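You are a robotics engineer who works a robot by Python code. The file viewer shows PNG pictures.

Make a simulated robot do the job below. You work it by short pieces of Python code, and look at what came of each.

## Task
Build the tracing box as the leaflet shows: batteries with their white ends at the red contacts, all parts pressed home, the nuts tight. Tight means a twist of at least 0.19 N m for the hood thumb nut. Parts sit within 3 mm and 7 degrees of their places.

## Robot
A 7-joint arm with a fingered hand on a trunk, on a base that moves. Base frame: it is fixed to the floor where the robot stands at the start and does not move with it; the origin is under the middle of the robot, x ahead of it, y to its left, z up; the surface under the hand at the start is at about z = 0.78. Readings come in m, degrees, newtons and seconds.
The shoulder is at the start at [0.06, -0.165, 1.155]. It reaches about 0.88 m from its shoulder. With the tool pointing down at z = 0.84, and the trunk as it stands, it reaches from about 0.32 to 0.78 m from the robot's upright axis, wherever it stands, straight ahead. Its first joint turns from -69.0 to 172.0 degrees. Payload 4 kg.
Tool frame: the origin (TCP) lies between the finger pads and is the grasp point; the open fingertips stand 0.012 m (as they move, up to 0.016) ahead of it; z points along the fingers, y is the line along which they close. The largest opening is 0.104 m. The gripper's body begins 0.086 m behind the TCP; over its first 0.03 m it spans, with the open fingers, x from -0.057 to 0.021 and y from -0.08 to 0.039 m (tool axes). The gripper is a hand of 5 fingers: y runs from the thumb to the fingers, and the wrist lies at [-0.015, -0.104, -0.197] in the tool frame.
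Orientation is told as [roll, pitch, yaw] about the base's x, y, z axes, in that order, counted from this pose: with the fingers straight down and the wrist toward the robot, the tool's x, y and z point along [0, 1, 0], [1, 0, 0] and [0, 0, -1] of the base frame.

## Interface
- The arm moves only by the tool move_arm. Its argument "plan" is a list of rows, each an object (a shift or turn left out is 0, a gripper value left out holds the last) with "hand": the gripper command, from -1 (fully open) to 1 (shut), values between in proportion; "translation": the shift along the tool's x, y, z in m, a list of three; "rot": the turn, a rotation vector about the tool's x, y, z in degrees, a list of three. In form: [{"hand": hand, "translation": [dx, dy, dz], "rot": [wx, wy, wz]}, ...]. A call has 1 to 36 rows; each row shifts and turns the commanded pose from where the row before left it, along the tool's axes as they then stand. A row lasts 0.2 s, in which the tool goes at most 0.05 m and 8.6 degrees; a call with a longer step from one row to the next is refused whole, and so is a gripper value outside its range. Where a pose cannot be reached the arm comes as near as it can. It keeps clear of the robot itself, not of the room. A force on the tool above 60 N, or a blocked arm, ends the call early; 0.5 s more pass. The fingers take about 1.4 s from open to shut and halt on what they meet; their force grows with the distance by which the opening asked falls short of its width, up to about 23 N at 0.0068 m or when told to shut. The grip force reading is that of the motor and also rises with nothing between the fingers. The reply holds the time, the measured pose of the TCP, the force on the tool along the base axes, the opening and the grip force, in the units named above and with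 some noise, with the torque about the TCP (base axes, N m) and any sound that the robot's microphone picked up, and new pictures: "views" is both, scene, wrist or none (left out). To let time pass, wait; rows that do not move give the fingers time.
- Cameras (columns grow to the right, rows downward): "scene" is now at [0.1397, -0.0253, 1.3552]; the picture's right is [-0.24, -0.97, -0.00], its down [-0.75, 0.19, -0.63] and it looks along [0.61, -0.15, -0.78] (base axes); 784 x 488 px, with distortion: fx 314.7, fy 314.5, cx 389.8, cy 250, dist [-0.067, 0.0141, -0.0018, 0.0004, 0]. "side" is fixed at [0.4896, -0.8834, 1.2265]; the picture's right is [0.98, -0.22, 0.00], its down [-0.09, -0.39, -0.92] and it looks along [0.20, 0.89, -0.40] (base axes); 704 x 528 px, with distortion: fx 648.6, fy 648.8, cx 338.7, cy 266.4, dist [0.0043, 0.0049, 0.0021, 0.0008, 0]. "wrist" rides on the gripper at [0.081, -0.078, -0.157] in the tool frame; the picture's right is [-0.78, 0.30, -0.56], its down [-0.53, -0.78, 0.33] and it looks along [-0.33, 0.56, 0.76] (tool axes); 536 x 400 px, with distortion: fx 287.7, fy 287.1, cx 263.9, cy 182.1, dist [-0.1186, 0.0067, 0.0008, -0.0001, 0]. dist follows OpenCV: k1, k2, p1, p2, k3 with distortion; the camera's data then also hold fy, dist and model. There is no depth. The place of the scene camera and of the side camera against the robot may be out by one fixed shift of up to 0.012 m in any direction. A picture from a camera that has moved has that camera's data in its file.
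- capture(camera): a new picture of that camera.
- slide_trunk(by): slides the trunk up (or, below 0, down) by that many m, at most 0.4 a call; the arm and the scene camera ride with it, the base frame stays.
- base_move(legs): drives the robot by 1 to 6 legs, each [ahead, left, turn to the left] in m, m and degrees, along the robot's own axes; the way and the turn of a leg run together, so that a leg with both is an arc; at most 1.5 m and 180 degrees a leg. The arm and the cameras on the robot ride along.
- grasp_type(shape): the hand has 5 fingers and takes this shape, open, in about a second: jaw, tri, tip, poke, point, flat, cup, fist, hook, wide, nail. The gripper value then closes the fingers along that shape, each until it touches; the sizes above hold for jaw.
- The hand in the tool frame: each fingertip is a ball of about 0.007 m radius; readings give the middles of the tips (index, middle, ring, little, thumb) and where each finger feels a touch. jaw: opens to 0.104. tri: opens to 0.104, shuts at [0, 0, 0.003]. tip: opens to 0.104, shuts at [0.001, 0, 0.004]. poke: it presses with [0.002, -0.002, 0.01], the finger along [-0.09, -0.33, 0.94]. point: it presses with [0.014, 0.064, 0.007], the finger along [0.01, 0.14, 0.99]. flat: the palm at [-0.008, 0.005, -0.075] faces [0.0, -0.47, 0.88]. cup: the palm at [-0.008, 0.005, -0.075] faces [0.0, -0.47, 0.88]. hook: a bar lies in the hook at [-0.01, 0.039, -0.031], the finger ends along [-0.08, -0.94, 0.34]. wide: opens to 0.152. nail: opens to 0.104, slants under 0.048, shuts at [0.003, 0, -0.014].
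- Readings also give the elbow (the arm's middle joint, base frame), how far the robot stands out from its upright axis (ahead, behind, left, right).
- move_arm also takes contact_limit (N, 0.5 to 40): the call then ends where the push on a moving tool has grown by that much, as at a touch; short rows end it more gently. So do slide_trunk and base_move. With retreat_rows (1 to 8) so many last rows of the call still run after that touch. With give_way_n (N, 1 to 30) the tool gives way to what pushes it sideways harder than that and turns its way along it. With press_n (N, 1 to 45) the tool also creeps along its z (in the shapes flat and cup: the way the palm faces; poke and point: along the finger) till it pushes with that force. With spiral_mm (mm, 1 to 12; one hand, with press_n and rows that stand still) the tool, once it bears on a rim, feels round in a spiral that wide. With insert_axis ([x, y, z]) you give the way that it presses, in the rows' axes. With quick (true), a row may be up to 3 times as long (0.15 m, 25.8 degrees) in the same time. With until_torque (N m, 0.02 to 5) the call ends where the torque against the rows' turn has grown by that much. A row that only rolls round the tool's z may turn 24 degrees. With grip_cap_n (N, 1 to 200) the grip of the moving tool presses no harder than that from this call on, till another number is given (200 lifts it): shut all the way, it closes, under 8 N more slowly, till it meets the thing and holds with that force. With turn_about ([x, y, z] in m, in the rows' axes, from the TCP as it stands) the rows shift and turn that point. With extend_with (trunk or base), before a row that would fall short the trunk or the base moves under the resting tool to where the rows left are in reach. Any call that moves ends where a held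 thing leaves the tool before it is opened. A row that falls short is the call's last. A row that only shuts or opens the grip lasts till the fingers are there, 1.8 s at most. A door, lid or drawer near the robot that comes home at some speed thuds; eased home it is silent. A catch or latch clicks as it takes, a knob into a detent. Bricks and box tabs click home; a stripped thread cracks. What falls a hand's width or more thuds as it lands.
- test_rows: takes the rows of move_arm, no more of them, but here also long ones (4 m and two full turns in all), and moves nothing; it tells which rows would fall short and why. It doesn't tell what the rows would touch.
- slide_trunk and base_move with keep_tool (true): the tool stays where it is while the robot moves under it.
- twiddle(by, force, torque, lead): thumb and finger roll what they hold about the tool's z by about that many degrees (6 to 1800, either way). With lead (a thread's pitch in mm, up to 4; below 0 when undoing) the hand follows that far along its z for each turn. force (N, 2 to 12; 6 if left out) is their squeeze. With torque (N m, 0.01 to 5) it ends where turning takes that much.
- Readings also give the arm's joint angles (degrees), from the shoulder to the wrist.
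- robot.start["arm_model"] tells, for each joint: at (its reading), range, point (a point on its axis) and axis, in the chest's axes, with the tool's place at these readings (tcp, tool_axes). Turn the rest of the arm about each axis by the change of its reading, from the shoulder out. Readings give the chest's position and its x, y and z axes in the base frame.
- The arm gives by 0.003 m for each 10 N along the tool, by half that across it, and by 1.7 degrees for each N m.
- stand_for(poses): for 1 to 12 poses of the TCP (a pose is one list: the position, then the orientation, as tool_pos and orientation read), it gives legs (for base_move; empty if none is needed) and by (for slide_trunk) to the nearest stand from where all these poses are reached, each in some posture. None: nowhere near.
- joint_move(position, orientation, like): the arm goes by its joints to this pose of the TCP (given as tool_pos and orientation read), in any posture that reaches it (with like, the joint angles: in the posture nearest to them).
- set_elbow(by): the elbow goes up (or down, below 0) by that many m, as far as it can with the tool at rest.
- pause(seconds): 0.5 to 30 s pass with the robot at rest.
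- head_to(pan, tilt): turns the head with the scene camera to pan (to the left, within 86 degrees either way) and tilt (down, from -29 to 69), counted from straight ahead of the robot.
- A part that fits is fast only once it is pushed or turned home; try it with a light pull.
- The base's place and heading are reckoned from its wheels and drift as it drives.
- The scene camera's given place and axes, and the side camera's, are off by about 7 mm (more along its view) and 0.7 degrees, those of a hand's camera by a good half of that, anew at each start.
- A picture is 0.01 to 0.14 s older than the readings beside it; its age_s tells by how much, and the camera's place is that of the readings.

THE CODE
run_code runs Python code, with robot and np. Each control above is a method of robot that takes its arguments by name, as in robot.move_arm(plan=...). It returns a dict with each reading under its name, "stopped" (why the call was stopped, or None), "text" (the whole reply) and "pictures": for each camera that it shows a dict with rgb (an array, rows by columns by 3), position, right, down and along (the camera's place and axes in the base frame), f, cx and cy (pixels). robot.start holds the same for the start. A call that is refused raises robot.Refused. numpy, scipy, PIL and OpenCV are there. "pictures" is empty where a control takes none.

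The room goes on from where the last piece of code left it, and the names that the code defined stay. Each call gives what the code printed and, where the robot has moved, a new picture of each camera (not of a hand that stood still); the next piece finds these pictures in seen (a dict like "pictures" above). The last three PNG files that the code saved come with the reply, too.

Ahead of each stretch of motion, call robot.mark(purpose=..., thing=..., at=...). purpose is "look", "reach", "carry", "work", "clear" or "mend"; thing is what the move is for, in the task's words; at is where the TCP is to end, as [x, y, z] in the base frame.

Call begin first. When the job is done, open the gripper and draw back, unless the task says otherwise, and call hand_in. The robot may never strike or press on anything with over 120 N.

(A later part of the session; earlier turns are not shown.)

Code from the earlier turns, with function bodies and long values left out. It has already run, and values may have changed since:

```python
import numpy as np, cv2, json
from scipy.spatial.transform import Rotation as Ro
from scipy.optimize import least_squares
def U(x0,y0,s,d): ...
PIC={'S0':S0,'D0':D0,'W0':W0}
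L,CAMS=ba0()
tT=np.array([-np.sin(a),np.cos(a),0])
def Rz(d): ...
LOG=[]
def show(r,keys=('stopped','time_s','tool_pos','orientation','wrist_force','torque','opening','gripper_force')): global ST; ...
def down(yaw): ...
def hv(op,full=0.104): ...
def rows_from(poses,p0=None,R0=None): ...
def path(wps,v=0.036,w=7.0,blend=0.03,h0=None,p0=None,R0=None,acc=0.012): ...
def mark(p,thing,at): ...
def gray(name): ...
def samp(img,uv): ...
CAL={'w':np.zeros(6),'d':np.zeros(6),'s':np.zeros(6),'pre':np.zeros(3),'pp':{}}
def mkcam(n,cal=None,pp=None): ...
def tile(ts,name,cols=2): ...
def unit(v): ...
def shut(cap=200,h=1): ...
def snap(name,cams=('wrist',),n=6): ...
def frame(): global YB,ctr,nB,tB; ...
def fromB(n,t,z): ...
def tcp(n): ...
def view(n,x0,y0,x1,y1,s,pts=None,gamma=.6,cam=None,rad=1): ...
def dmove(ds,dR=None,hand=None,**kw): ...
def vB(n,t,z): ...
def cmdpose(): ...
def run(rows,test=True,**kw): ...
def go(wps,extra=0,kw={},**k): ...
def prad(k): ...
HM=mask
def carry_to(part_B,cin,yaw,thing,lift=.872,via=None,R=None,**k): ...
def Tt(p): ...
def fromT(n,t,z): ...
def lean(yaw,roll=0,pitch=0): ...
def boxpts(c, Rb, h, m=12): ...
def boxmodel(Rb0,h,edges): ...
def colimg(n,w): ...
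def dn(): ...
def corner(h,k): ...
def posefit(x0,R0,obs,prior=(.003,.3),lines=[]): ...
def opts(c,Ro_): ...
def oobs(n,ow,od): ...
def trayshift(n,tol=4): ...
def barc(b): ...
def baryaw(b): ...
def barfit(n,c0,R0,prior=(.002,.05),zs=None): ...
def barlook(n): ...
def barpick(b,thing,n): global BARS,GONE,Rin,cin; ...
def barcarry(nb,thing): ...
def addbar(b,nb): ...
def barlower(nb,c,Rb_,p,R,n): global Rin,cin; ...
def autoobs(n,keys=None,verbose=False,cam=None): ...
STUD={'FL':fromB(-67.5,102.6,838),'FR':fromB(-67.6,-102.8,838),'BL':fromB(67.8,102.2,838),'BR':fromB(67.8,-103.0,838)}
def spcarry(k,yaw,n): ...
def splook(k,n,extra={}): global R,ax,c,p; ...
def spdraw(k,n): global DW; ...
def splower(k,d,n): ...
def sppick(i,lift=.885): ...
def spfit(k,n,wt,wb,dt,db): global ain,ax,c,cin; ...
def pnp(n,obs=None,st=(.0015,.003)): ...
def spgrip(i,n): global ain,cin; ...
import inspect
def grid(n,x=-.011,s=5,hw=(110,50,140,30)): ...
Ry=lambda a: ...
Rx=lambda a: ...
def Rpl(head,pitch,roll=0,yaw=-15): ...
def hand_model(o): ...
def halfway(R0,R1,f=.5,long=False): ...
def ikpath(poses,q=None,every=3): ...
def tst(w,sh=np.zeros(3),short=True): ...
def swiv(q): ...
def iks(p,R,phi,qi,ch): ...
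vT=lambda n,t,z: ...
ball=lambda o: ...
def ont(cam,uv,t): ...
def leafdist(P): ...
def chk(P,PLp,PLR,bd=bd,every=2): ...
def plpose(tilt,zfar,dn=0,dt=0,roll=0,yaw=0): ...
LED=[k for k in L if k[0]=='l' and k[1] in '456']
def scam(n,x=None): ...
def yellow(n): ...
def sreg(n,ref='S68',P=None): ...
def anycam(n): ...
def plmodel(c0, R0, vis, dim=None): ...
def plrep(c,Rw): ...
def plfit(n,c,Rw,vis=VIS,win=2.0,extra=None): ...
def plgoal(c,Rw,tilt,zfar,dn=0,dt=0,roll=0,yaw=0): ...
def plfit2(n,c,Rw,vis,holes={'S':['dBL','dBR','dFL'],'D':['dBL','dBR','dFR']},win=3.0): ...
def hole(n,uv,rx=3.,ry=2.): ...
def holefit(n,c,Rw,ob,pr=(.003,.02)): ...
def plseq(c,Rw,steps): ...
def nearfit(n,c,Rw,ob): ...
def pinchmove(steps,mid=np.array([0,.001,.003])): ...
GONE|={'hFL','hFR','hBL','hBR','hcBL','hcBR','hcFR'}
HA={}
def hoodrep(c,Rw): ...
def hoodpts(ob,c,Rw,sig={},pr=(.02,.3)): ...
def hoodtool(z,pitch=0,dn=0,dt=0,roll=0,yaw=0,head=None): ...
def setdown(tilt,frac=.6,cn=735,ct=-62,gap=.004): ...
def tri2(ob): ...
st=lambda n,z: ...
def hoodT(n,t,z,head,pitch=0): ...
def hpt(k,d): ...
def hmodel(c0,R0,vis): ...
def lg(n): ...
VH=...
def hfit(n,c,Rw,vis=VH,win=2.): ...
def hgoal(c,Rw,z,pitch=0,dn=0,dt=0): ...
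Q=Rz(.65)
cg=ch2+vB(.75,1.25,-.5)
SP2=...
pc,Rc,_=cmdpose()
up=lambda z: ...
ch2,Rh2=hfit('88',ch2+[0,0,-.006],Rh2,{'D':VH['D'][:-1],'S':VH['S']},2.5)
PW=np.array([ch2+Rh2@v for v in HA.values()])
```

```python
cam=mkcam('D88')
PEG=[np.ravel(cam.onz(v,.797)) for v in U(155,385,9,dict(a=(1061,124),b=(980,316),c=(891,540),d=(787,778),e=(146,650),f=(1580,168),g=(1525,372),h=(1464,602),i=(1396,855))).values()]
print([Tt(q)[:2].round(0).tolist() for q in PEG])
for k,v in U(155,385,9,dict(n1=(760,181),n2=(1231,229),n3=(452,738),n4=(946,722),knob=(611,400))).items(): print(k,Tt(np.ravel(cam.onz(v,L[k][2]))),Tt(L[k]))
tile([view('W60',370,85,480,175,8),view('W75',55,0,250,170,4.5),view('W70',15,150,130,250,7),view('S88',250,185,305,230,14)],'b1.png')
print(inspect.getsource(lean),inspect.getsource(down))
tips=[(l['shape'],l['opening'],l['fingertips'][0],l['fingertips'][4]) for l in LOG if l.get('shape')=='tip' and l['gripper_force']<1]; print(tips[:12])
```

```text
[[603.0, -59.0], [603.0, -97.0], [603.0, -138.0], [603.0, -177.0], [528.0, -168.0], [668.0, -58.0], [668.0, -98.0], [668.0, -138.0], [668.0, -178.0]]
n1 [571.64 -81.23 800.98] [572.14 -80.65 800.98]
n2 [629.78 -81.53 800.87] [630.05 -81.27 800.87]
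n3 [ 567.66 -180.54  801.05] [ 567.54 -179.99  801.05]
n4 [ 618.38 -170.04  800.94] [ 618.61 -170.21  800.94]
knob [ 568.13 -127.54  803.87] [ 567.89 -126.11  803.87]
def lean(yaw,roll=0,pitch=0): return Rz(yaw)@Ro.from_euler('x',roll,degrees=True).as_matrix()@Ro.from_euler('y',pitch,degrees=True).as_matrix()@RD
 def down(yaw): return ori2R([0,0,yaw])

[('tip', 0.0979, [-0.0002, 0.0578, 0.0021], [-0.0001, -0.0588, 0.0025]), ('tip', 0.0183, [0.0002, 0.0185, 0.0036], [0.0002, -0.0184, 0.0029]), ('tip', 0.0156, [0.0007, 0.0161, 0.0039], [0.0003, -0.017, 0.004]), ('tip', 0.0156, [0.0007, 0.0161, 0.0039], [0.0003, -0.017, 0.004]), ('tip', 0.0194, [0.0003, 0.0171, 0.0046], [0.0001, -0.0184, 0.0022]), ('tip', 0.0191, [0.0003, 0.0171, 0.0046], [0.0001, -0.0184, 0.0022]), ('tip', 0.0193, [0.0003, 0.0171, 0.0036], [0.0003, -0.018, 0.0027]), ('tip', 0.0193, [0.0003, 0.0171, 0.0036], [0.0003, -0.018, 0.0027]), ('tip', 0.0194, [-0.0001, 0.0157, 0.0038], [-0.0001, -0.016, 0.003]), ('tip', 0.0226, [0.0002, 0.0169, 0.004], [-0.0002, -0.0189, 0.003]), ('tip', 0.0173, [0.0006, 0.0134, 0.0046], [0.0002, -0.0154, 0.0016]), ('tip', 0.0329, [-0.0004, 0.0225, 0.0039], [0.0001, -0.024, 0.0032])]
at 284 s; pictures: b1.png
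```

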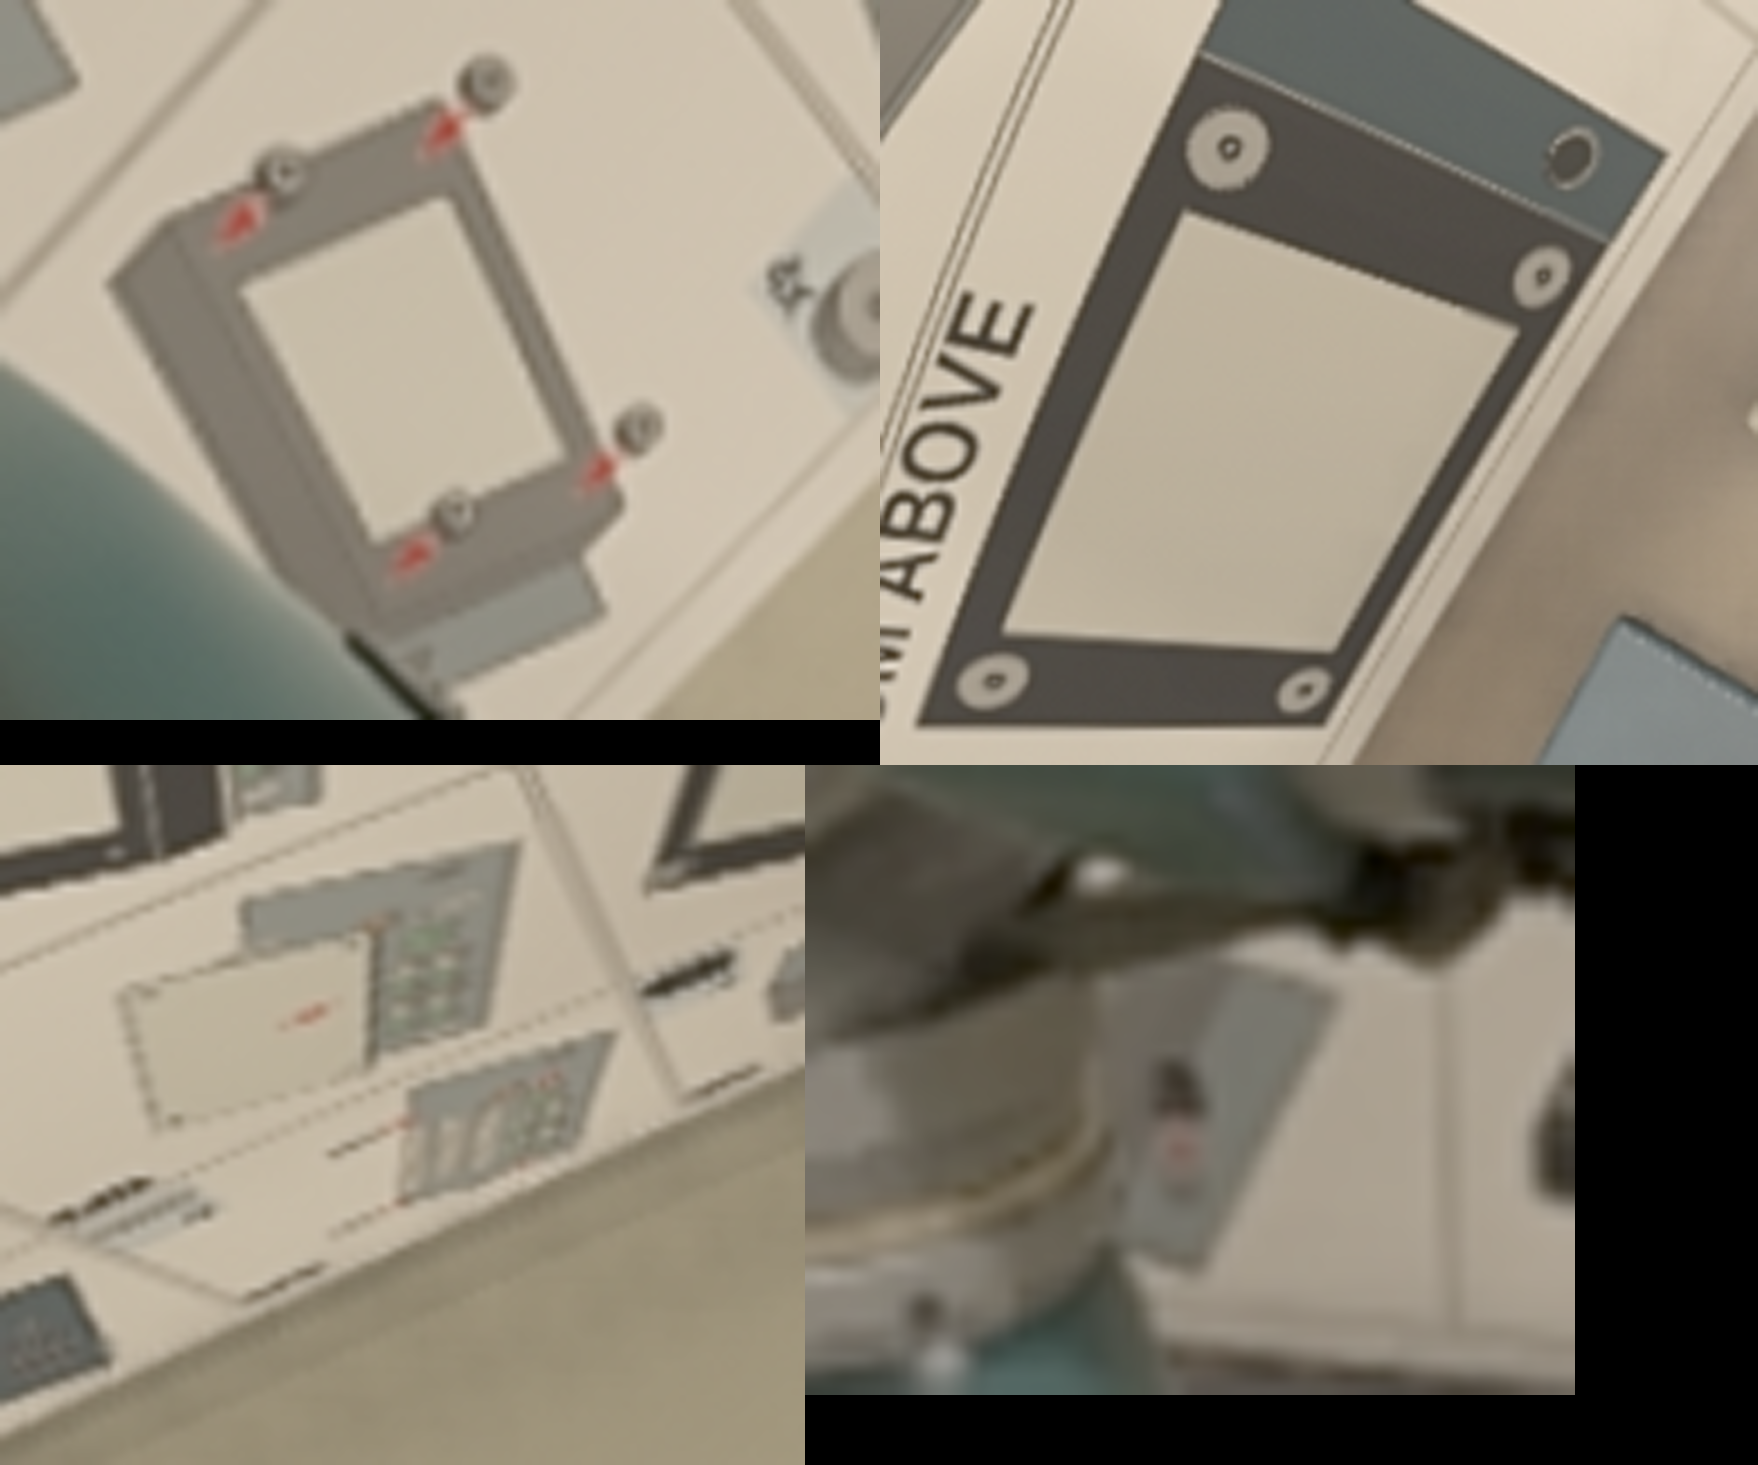

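```python
for k,v in dict(n1=(571.9,-80.9),n2=(629.9,-81.4),n3=(567.6,-180.2),n4=(618.5,-170.1)).items(): L[k]=fromT(*v,801)
Rn=down(-23); g=L['n1']+[0,0,.0002]
mark('reach','thumb nut',g)
show(robot.grasp_type(shape='tip'))
p0,R0,_=cmdpose(); rv=Ro.from_matrix(R0.T@Rn).as_rotvec(); lng=rv[2]>0; print(np.degrees(rv),lng)
h=hv(.036)
w=[(fromT(560,130,900),halfway(R0,Rn,.48,lng),hv(.07)),(fromT(572,-75,860),halfway(R0,Rn,.98,lng),h),(g+[0,0,.022],Rn,h)]
P=path(w,p0=p0,R0=R0,h0=-1,w=8.2,blend=.04); hm=hand_model(.03)
print(len(P),min(min(leafdist([p_+R_@v])-r_ for v,r_ in hm.values()) for p_,R_,_ in P),max(max((p_+R_@v)@tT+r_ for v,r_ in hm.values()) for p_,R_,_ in P))
run(rows_from(P,p0,R0)+[{'translation':[0,0,0]}]); print(ST['fingertips'])
GONE|=set(LED)|{k for k in L if k[0] in 'bmpkrfgGOs' and k not in('shaft','knob') and not k.startswith('bat')}
snap('89',('wrist','side'))
tile([view('W89',60,60,360,400,3,pts=np.array([L[k] for k in('n1','n2','n3','n4','knob','trBL','trFL')]+PEG))],'b1.png')
```

```text
stopped=None | time_s=284.9 | tool_pos=[0.6042, 0.1323, 0.8805] | orientation=[0.2, 16.5, 164.8] | wrist_force=[1.1, -0.3, -0.2] | torque=[0.04, 0.04, -0.03] | opening=0.0951 | gripper_force=0.0
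[  -1.2629  -24.8177 -170.1767] False
25 0.17273305544399667 0.4070575520422948
stopped=None | time_s=290.5 | tool_pos=[0.5029, -0.2805, 0.8236] | orientation=[-0.1, -0.1, -23.1] | wrist_force=[-0.1, -0.7, 0.0] | torque=[0.01, 0.0, 0.01] | opening=0.0333 | gripper_force=0.1
    joints allow a turn about the tool's z of : [300.0, -40.0]
    B [ -54.64 -421.54  823.6 ] q [100.1, 85.3, -134.2, 133.3, -155.7, 62.5, -85.1] elbow [0.2128, -0.4717, 1.1626]
[[-0.0005, 0.0261, 0.0056], [-0.0084, -0.0043, -0.0479], [-0.0245, -0.0071, -0.0548], [-0.0358, -0.0082, -0.0621], [-0.0001, -0.0255, 0.003]]
at 290 s; pictures: scene, wrist, side, b1.png
```

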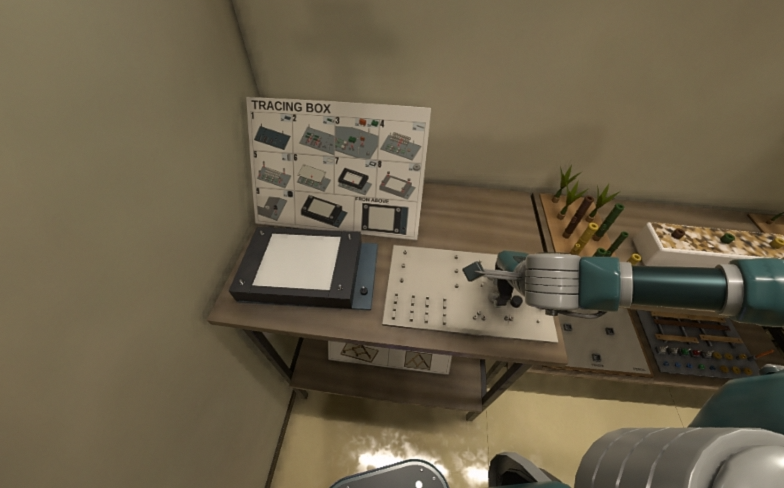

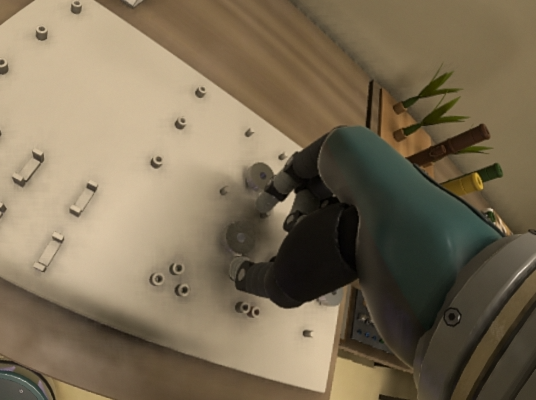

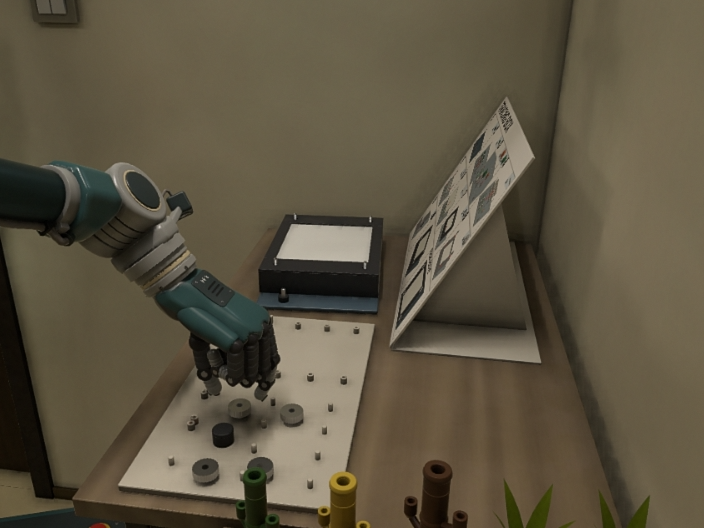

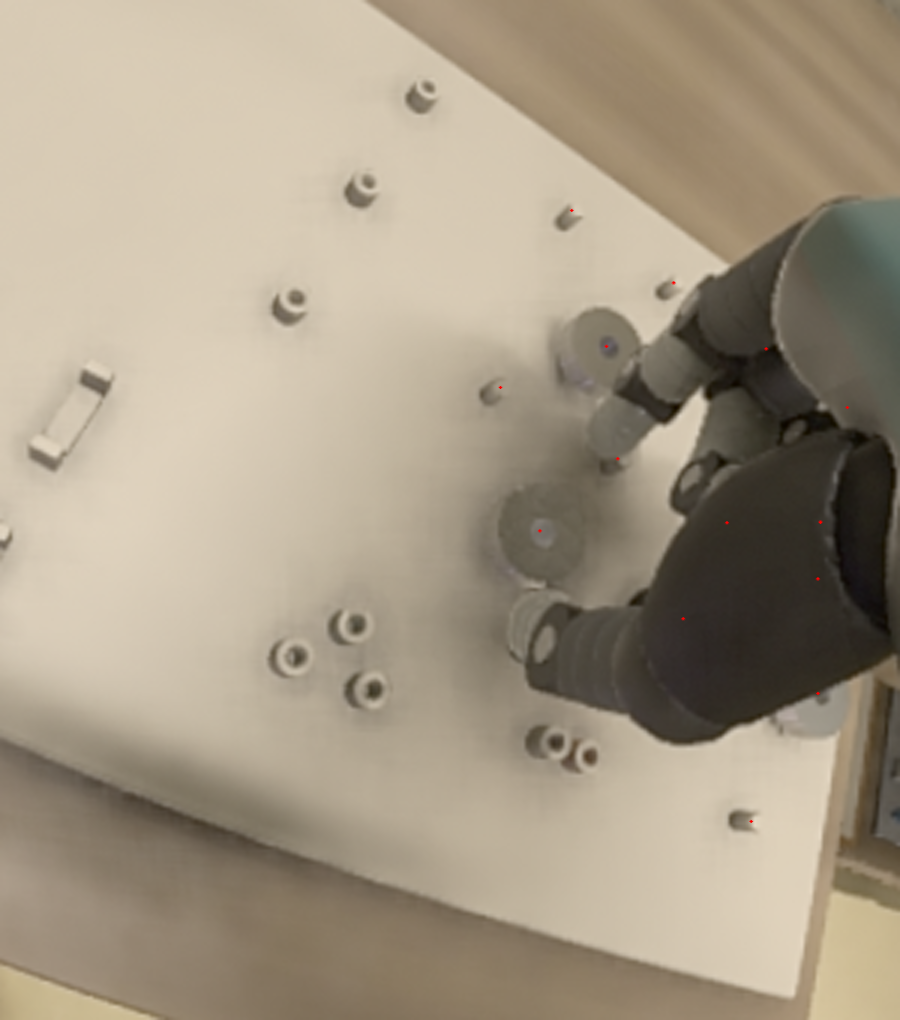

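```python
for i,q in enumerate(PEG): L[f'q{i}']=q; GONE.add(f'q{i}')
ex=U(60,60,3,dict(n1=(543,532),n2=(608,347),q0=(499,387),q5=(573,213),q6=(674,285),q4=(752,821),n3=(822,697)))
CAL['pp']['W89'],e=pnp('W89',ex); p,R=tcp('W89'); print(e,CAL['pp']['W89']*1e3,Tt(p),(R.T@(L['n1']-p)*1e3).round(2))
print({k:(mkcam('W89').proj(L[k])[0]-v).round(1).tolist() for k,v in ex.items()})
# tray sockets as new landmarks
cam=mkcam('W89')
for k,v in U(60,60,3,dict(u1=(427,90),u2=(367,183),u3=(296,297),u4=(354,625),u5=(294,657),u6=(371,689),u7=(556,741),u8=(587,755))).items():
    L[k]=np.ravel(cam.onz(v,.7965)); GONE.add(k); print(k,Tt(L[k]),end=' ')
u,v=mkcam('D89').proj(p)[0].astype(int)
tile([view('D89',u-60,v-35,u+80,v+55,11,pts=np.array([p+R@np.array(ST['fingertips'][i]) for i in(0,4)]+[L[f'u{i}'] for i in range(1,9)]+[L['n1']]))],'b1.png')
```

```text
0.20015694262994543 [ 0.086   0.899   0.3831 -0.5342 -2.2678  1.1186] [569.78 -80.78 823.98] [-0.02  2.03 22.99]
{'n1': [-0.4, -0.1], 'n2': [-0.1, 0.2], 'q0': [1.1, 0.5], 'q5': [0.0, -0.2], 'q6': [0.2, -0.2], 'q4': [0.2, 0.1], 'n3': [-1.1, -1.1]}
u1 [674.86  -3.28 796.5 ] u2 [635.12  -3.3  796.5 ] u3 [595.62  -3.43 796.5 ] u4 [533.94 -48.48 796.5 ] u5 [522.86 -39.55 796.5 ] u6 [523.24 -57.45 796.5 ] u7 [ 528.66 -104.04  796.5 ] u8 [ 528.44 -113.26  796.5 ]
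at 290 s; pictures: b1.png
```

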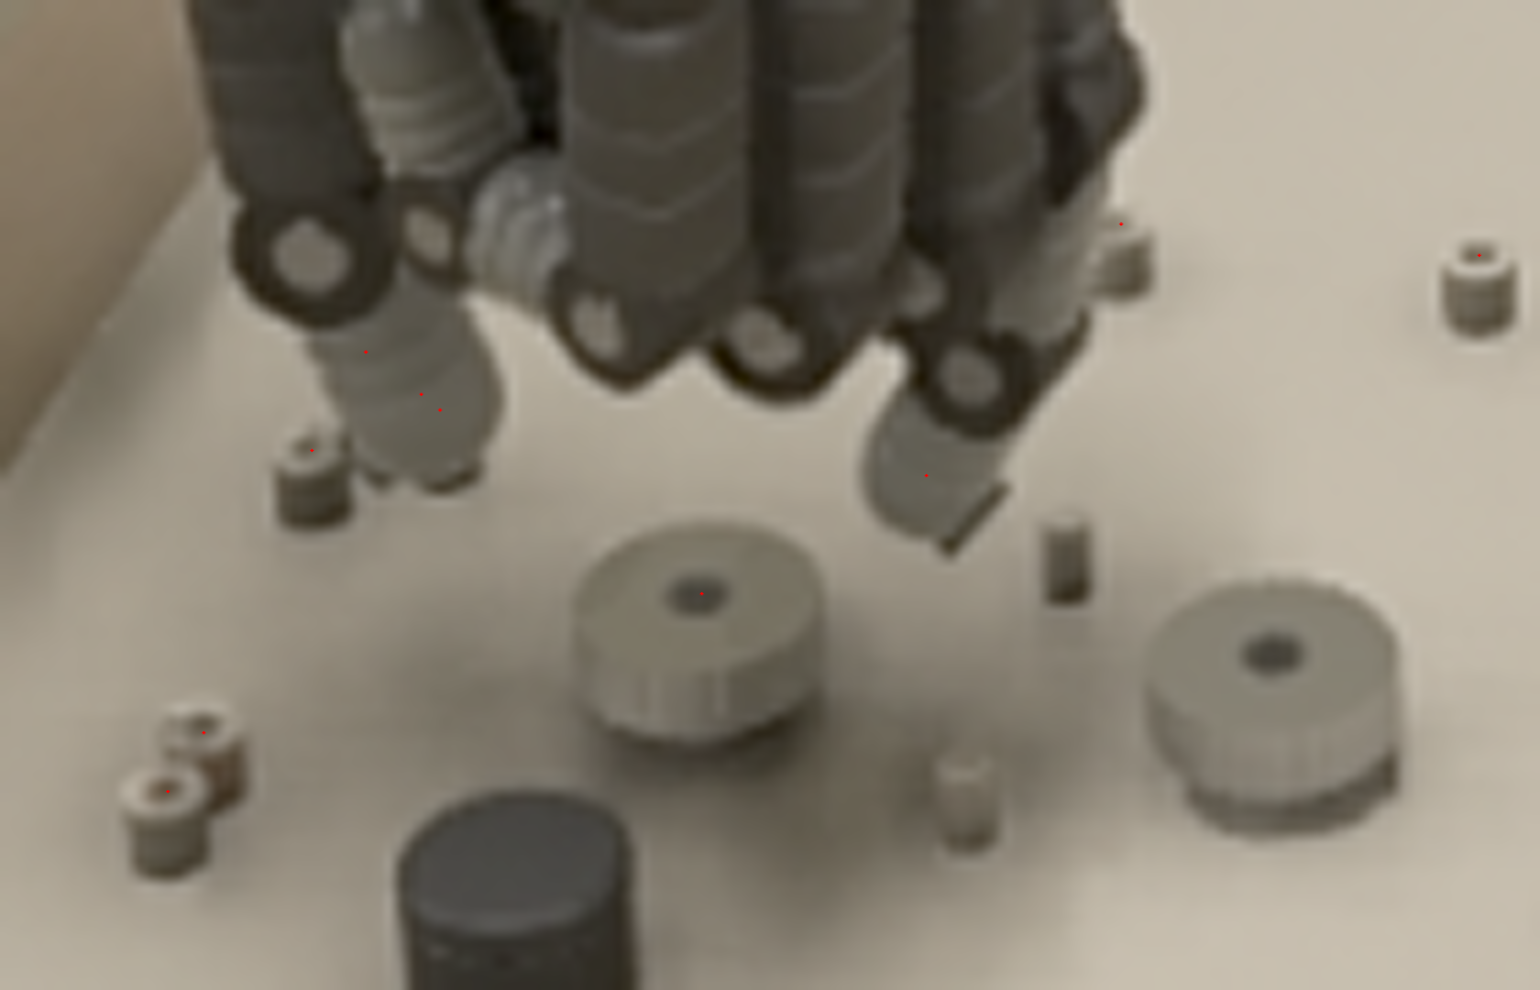

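```python
d=L['n1']+[0,0,.0006]-p; print(d*1e3)
pc,Rc,_=cmdpose()
poses=[(pc+d*[1,1,u],Rc,hv(.031)) for u in (.25,.6,.85,1)]
run(rows_from(poses,pc,Rc)+[{'translation':[0,0,0]}]); print(ST['fingertips'])
shut(7.5); print(ST['fingertips'])
snap('90',('wrist','side'))
u,v=mkcam('D90').proj(L['n1'])[0].astype(int)
tile([view('D90',u-35,v-30,u+35,v+25,13),view('W90',215,185,305,285,8)],'b1.png')
```

```text
[  1.9367  -0.8763 -22.3831]
stopped=None | time_s=291.9 | tool_pos=[0.5062, -0.2814, 0.8007] | orientation=[0.0, -0.1, -23.2] | wrist_force=[1.4, 0.3, 0.4] | torque=[-0.03, 0.03, 0.01] | opening=0.0309 | gripper_force=0.2
    joints allow a turn about the tool's z of : [300.0, -40.0]
    B [ -51.22 -421.43  800.7 ] q [97.3, 84.1, -133.2, 131.9, -157.3, 61.4, -83.3] elbow [0.2182, -0.4661, 1.1523]
[[0.0015, 0.0222, 0.0038], [-0.0084, -0.0043, -0.0479], [-0.0245, -0.0071, -0.0548], [-0.0358, -0.0082, -0.0621], [0.0002, -0.0237, 0.0027]]
stopped=None | time_s=293.2 | tool_pos=[0.506, -0.2814, 0.8005] | orientation=[0.0, -0.1, -23.2] | wrist_force=[0.0, 0.4, 0.3] | torque=[0.02, 0.01, 0.02] | opening=0.0205 | gripper_force=7.7
    mean force : [0.19, 0.12, 0.26]
    touch : [[0.0003, 0.0127, 0.0041], None, None, None, [0.0006, -0.0127, 0.0028]]
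    joints allow a turn about the tool's z of : [300.0, -40.0]
   tips [0.0003, 0.0173, 0.004] [0.0009, -0.0177, 0.0029]
[[0.0003, 0.0173, 0.004], [-0.01, -0.0024, -0.0516], [-0.0245, -0.0065, -0.0601], [-0.0361, -0.0078, -0.0665], [0.0009, -0.0177, 0.0029]]
at 293 s; pictures: scene, wrist, side, b1.png
```

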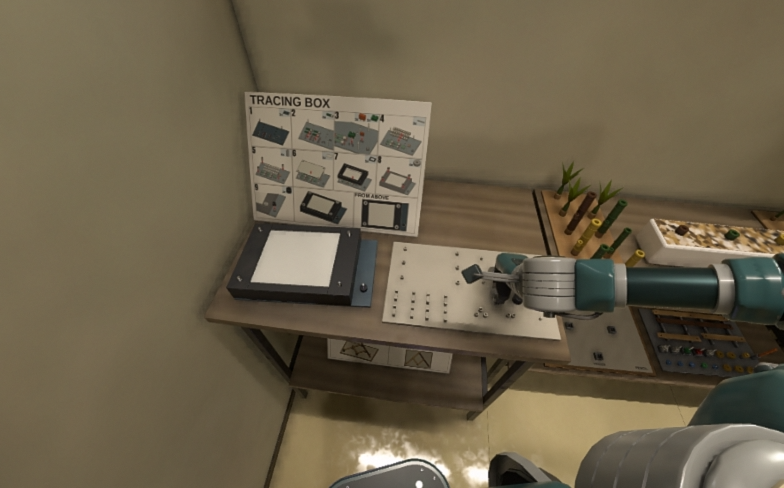

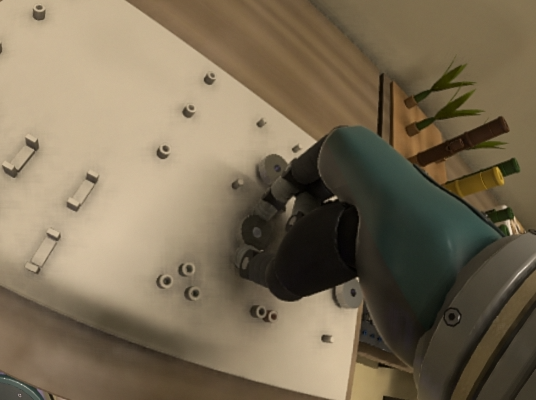

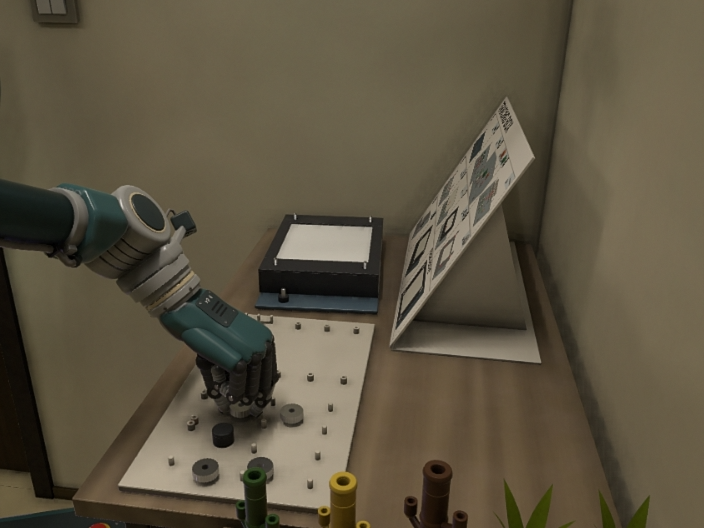

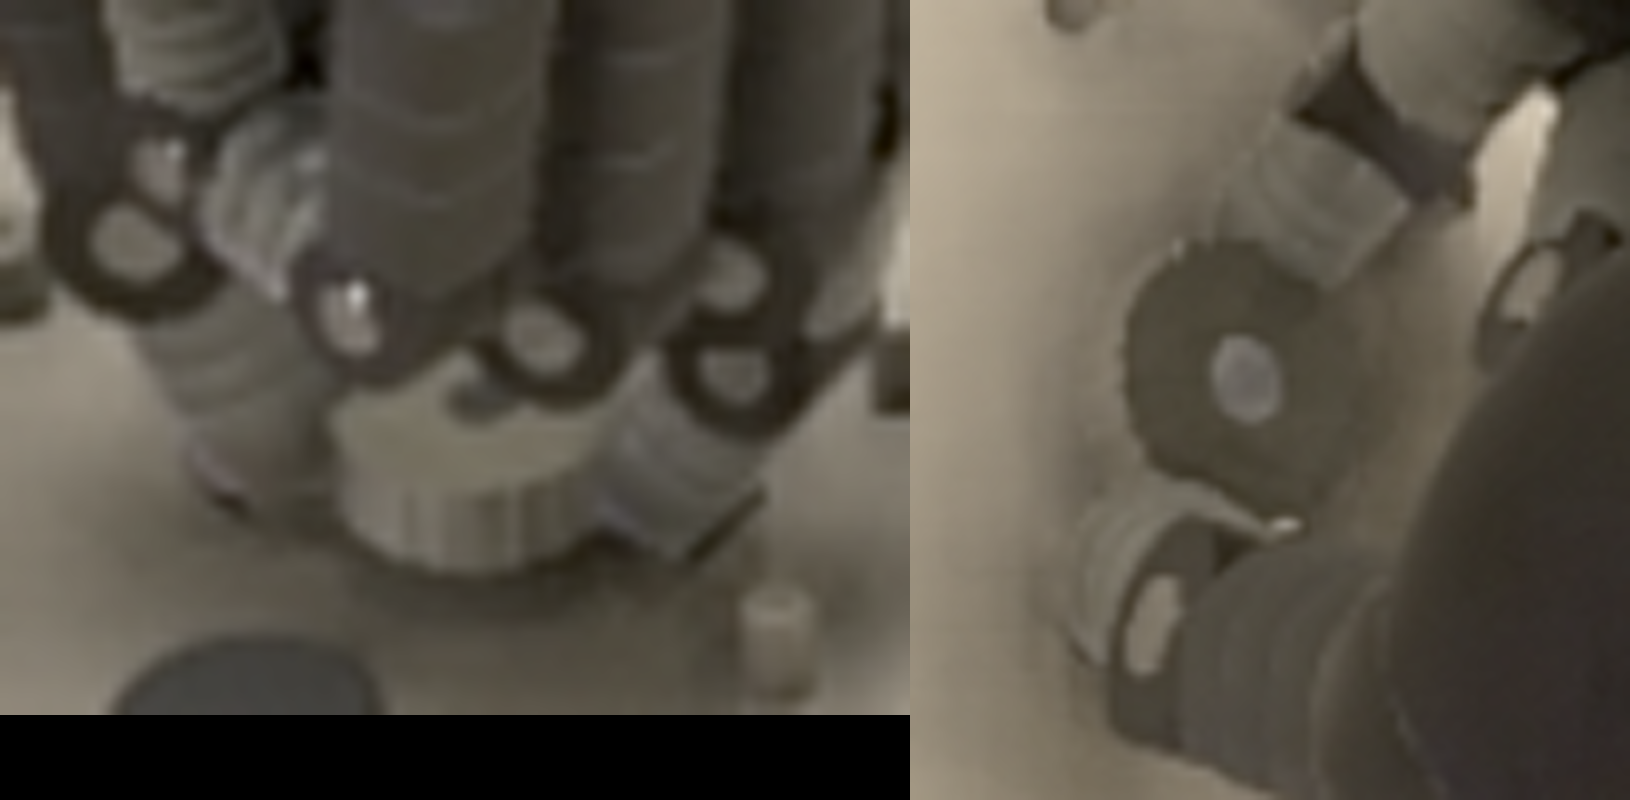

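```python
def nutcarry(k,yaw,n,zc=.868,hov=.855):
    pc,Rc,_=cmdpose(); Rb=down(yaw); tg=np.r_[STUD[k][:2],hov]; mark('carry','thumb nut',np.r_[tg[:2],.85])
    d=tg-pc; d[2]=0; u=unit(d)
    go([(pc+[0,0,.02],Rc),(np.r_[(pc+u*.06)[:2],zc],halfway(Rc,Rb,.15)),(np.r_[(tg-u*.012)[:2],zc],Rb),(tg,Rb)],extra=1,blend=.025,acc=.01)
    snap(n,('wrist','side')); print(ST['fingertips'][0],ST['fingertips'][4])
HOOD=(ch2.copy(),Rh2.copy())
for k in HA:
    if k[0] in 'ow': L['H'+k]=ch2+Rh2@HA[k]; GONE.add('H'+k)
nutcarry('FR',-20,'91')
PW=np.array([L['H'+k] for k in HA if k[0] in 'ow']+list(STUD.values()))
u,v=mkcam('D91').proj(STUD['FR'])[0].astype(int)
tile([view('W91',0,0,360,360,3,pts=PW),view('D91',u-25,v-30,u+25,v+20,15,pts=PW)],'b1.png')
```

```text
stopped=None | time_s=296.4 | tool_pos=[0.5856, 0.0272, 0.8565] | orientation=[0.2, 0.2, -20.2] | wrist_force=[-0.2, -0.1, 0.0] | torque=[-0.02, 0.02, 0.01] | opening=0.0208 | gripper_force=7.9
    touch : [[-0.0005, 0.013, 0.0041], None, None, None, [-0.0004, -0.0119, 0.0027]]
    joints allow a turn about the tool's z of : [270.0, -80.0]
    B [ -66.72 -103.15  856.5 ] q [92.2, 24.7, -109.3, 118.9, -130.4, 90.2, -59.9] elbow [0.4851, -0.2543, 1.1498]
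[0.0003, 0.0173, 0.004] [0.0, -0.0171, 0.0034]
at 296 s; pictures: scene, wrist, side, b1.png
```

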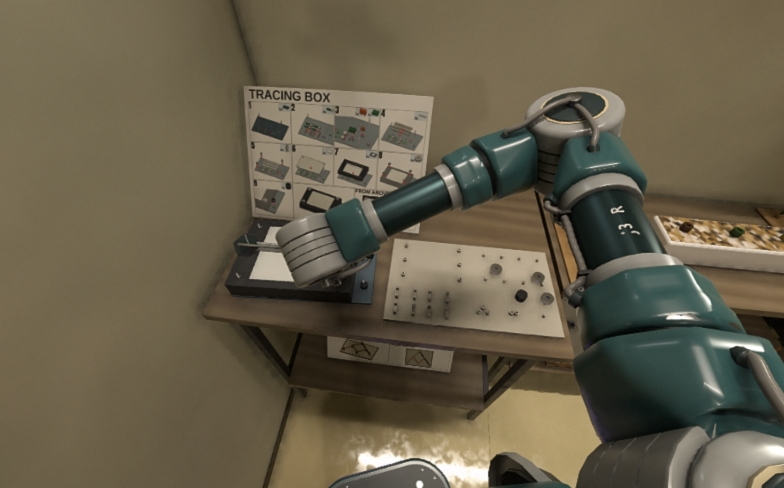

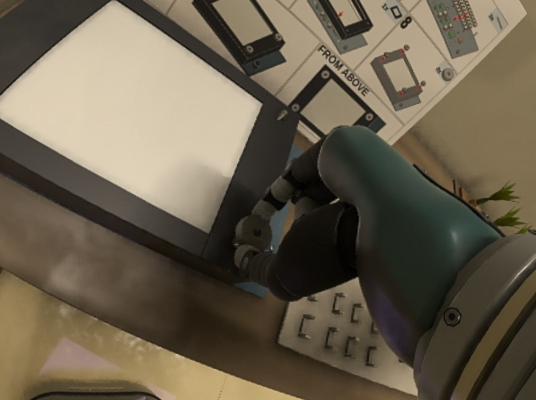

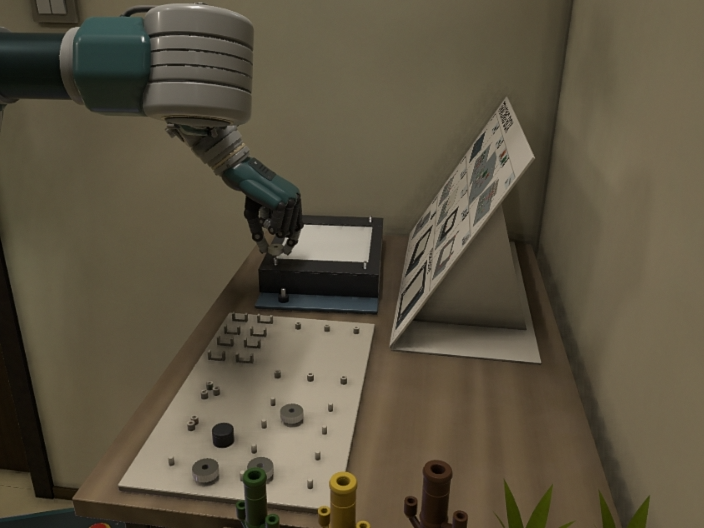

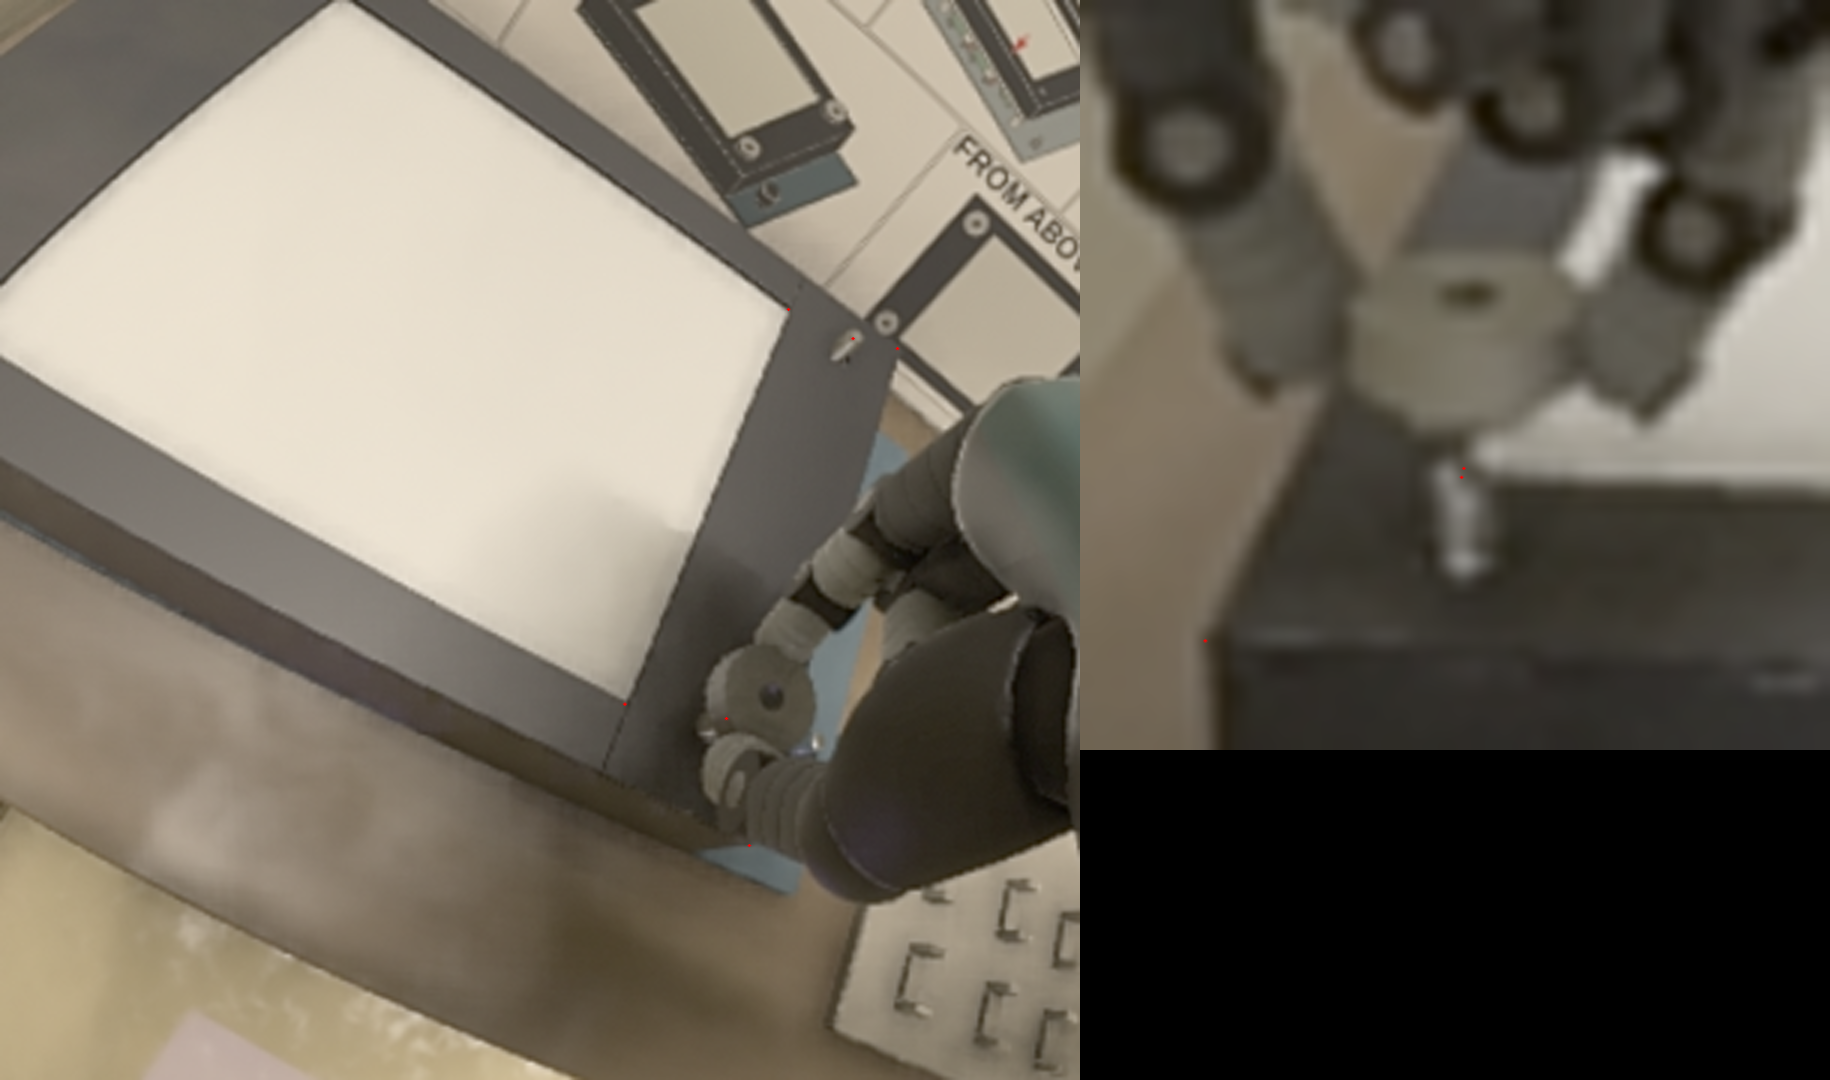

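```python
from scipy.ndimage import gaussian_filter1d
HW=np.array([.61,-.72,-.4,72.,81.,827.9])  # n,t,yaw, window half sizes, top
def winpts(hw,cam,u):
    Rw=Rz(YB+hw[2]); c=fromB(hw[0],hw[1],hw[5]); cl=Rw.T@(cam.t-c); P=[];T=[];N=[]
    for nv,off,ln in(([1,0,0],hw[3],hw[4]),([-1,0,0],hw[3],hw[4]),([0,1,0],hw[4],hw[3]),([0,-1,0],hw[4],hw[3])):
        nv=np.array(nv,float); tv=np.array([0,1.,0]) if nv[0] else np.array([1.,0,0]); z=-.003 if cl@nv<off*1e-3 else 0
        for s in u: P.append(c+Rw@(nv*off*1e-3+tv*ln*1e-3*s+[0,0,z])); T.append(Rw@tv); N.append(Rw@nv)
    return np.array(P),np.array(T),np.array(N)
UU=np.linspace(-.95,.95,24)
def winobs(n,pp,hw,win):
    cam=mkcam(n,pp=pp); P,T,N=winpts(hw,cam,UU); uv=cam.proj(P); tt=cam.proj(P+T*1e-4)-uv; tt/=np.linalg.norm(tt,axis=1)[:,None]; nn=np.c_[-tt[:,1],tt[:,0]]
    nn*=np.sign(((cam.proj(P+N*1e-4)-uv)*nn).sum(1))[:,None]; s=np.linspace(-win,win,61); G=gray(n)
    v=samp(G,(uv[:,None]+s[None,:,None]*nn[:,None]).reshape(-1,2)).reshape(len(P),-1); g=-np.gradient(gaussian_filter1d(v,1.5,axis=1),s,axis=1); j=g[:,2:-2].argmax(1)+2; gm=g[np.arange(len(P)),j]
    ok=(gm>12)&(j>2)&(j<58)&(uv[:,0]>5)&(uv[:,1]>5)&(uv[:,0]<530)&(uv[:,1]<394)&(((P-cam.t)@cam.R[:,2] if cam.R.shape==(3,3) else 1)!=0)
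    ii=np.clip(uv.round().astype(int),0,[535,399]); ok&=~HM[ii[:,1],ii[:,0]].astype(bool); ok&=np.linalg.norm(uv-[264,182],axis=1)<300
    ok&=np.array([unit(q-cam.t)@unit(np.array(PIC[n]['along']))>.55 for q in P])
    return uv+s[j][:,None]*nn,nn,ok
def winreg(ns,pts={},free=False):
    global HW
    pp=np.array([CAL['pp'].get(n,np.zeros(6)) for n in ns]); hw=HW.copy()
    for win in(5,2.5,2):
        ob=[winobs(n,q,hw,win) for n,q in zip(ns,pp)]
        def f(x):
            h=x[-6:] if free else hw; r=[]
            for i,n in enumerate(ns):
                q=x[6*i:6*i+6]; cam=mkcam(n,pp=q); uv,nn,ok=ob[i]
                r+=[(((cam.proj(winpts(h,cam,UU)[0])-uv)*nn).sum(1))[ok]/.5,q/([.0012]*3+[.003]*3)]
                for X,w,s in pts.get(n,[]): r.append((cam.proj(X)[0]-w)/s)
            if free: r.append((h-[.61,-.72,-.4,72,81,827.9])/[.6,.6,.3,.6,.8,.3])
            return np.concatenate(r)
        o=least_squares(f,np.r_[pp.ravel(),hw] if free else pp.ravel(),x_scale=np.r_[[.001]*pp.size,[1.]*6*free],loss='soft_l1'); pp=o.x[:pp.size].reshape(-1,6)
        if free: hw=o.x[-6:]
    HW=hw
    for n,q,b in zip(ns,pp,ob):
        CAL['pp'][n]=q; cam=mkcam(n); e=((cam.proj(winpts(hw,cam,UU)[0])-b[0])*b[1]).sum(1)
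        print(n,'n',b[2].reshape(4,-1).sum(1),'res',[round(float(np.median(x[k])),2) if k.any() else None for x,k in zip(e.reshape(4,-1),b[2].reshape(4,-1))],'pp',(q*1e3).round(1),[(cam.proj(X)[0]-w).round(1).tolist() for X,w,s in pts.get(n,[])])
    if free: print('HW',HW.round(2))
tile([view('W88',95,152,125,182,20,pts=np.array(list(STUD.values()))),view('W91',268,98,298,128,20,pts=np.array(list(STUD.values()))),view('W91',225,210,280,265,14),view('W88',35,145,65,175,20,pts=np.array([L['shaft']]))],'b1.png')
```

```text
at 296 s; pictures: b1.png
```

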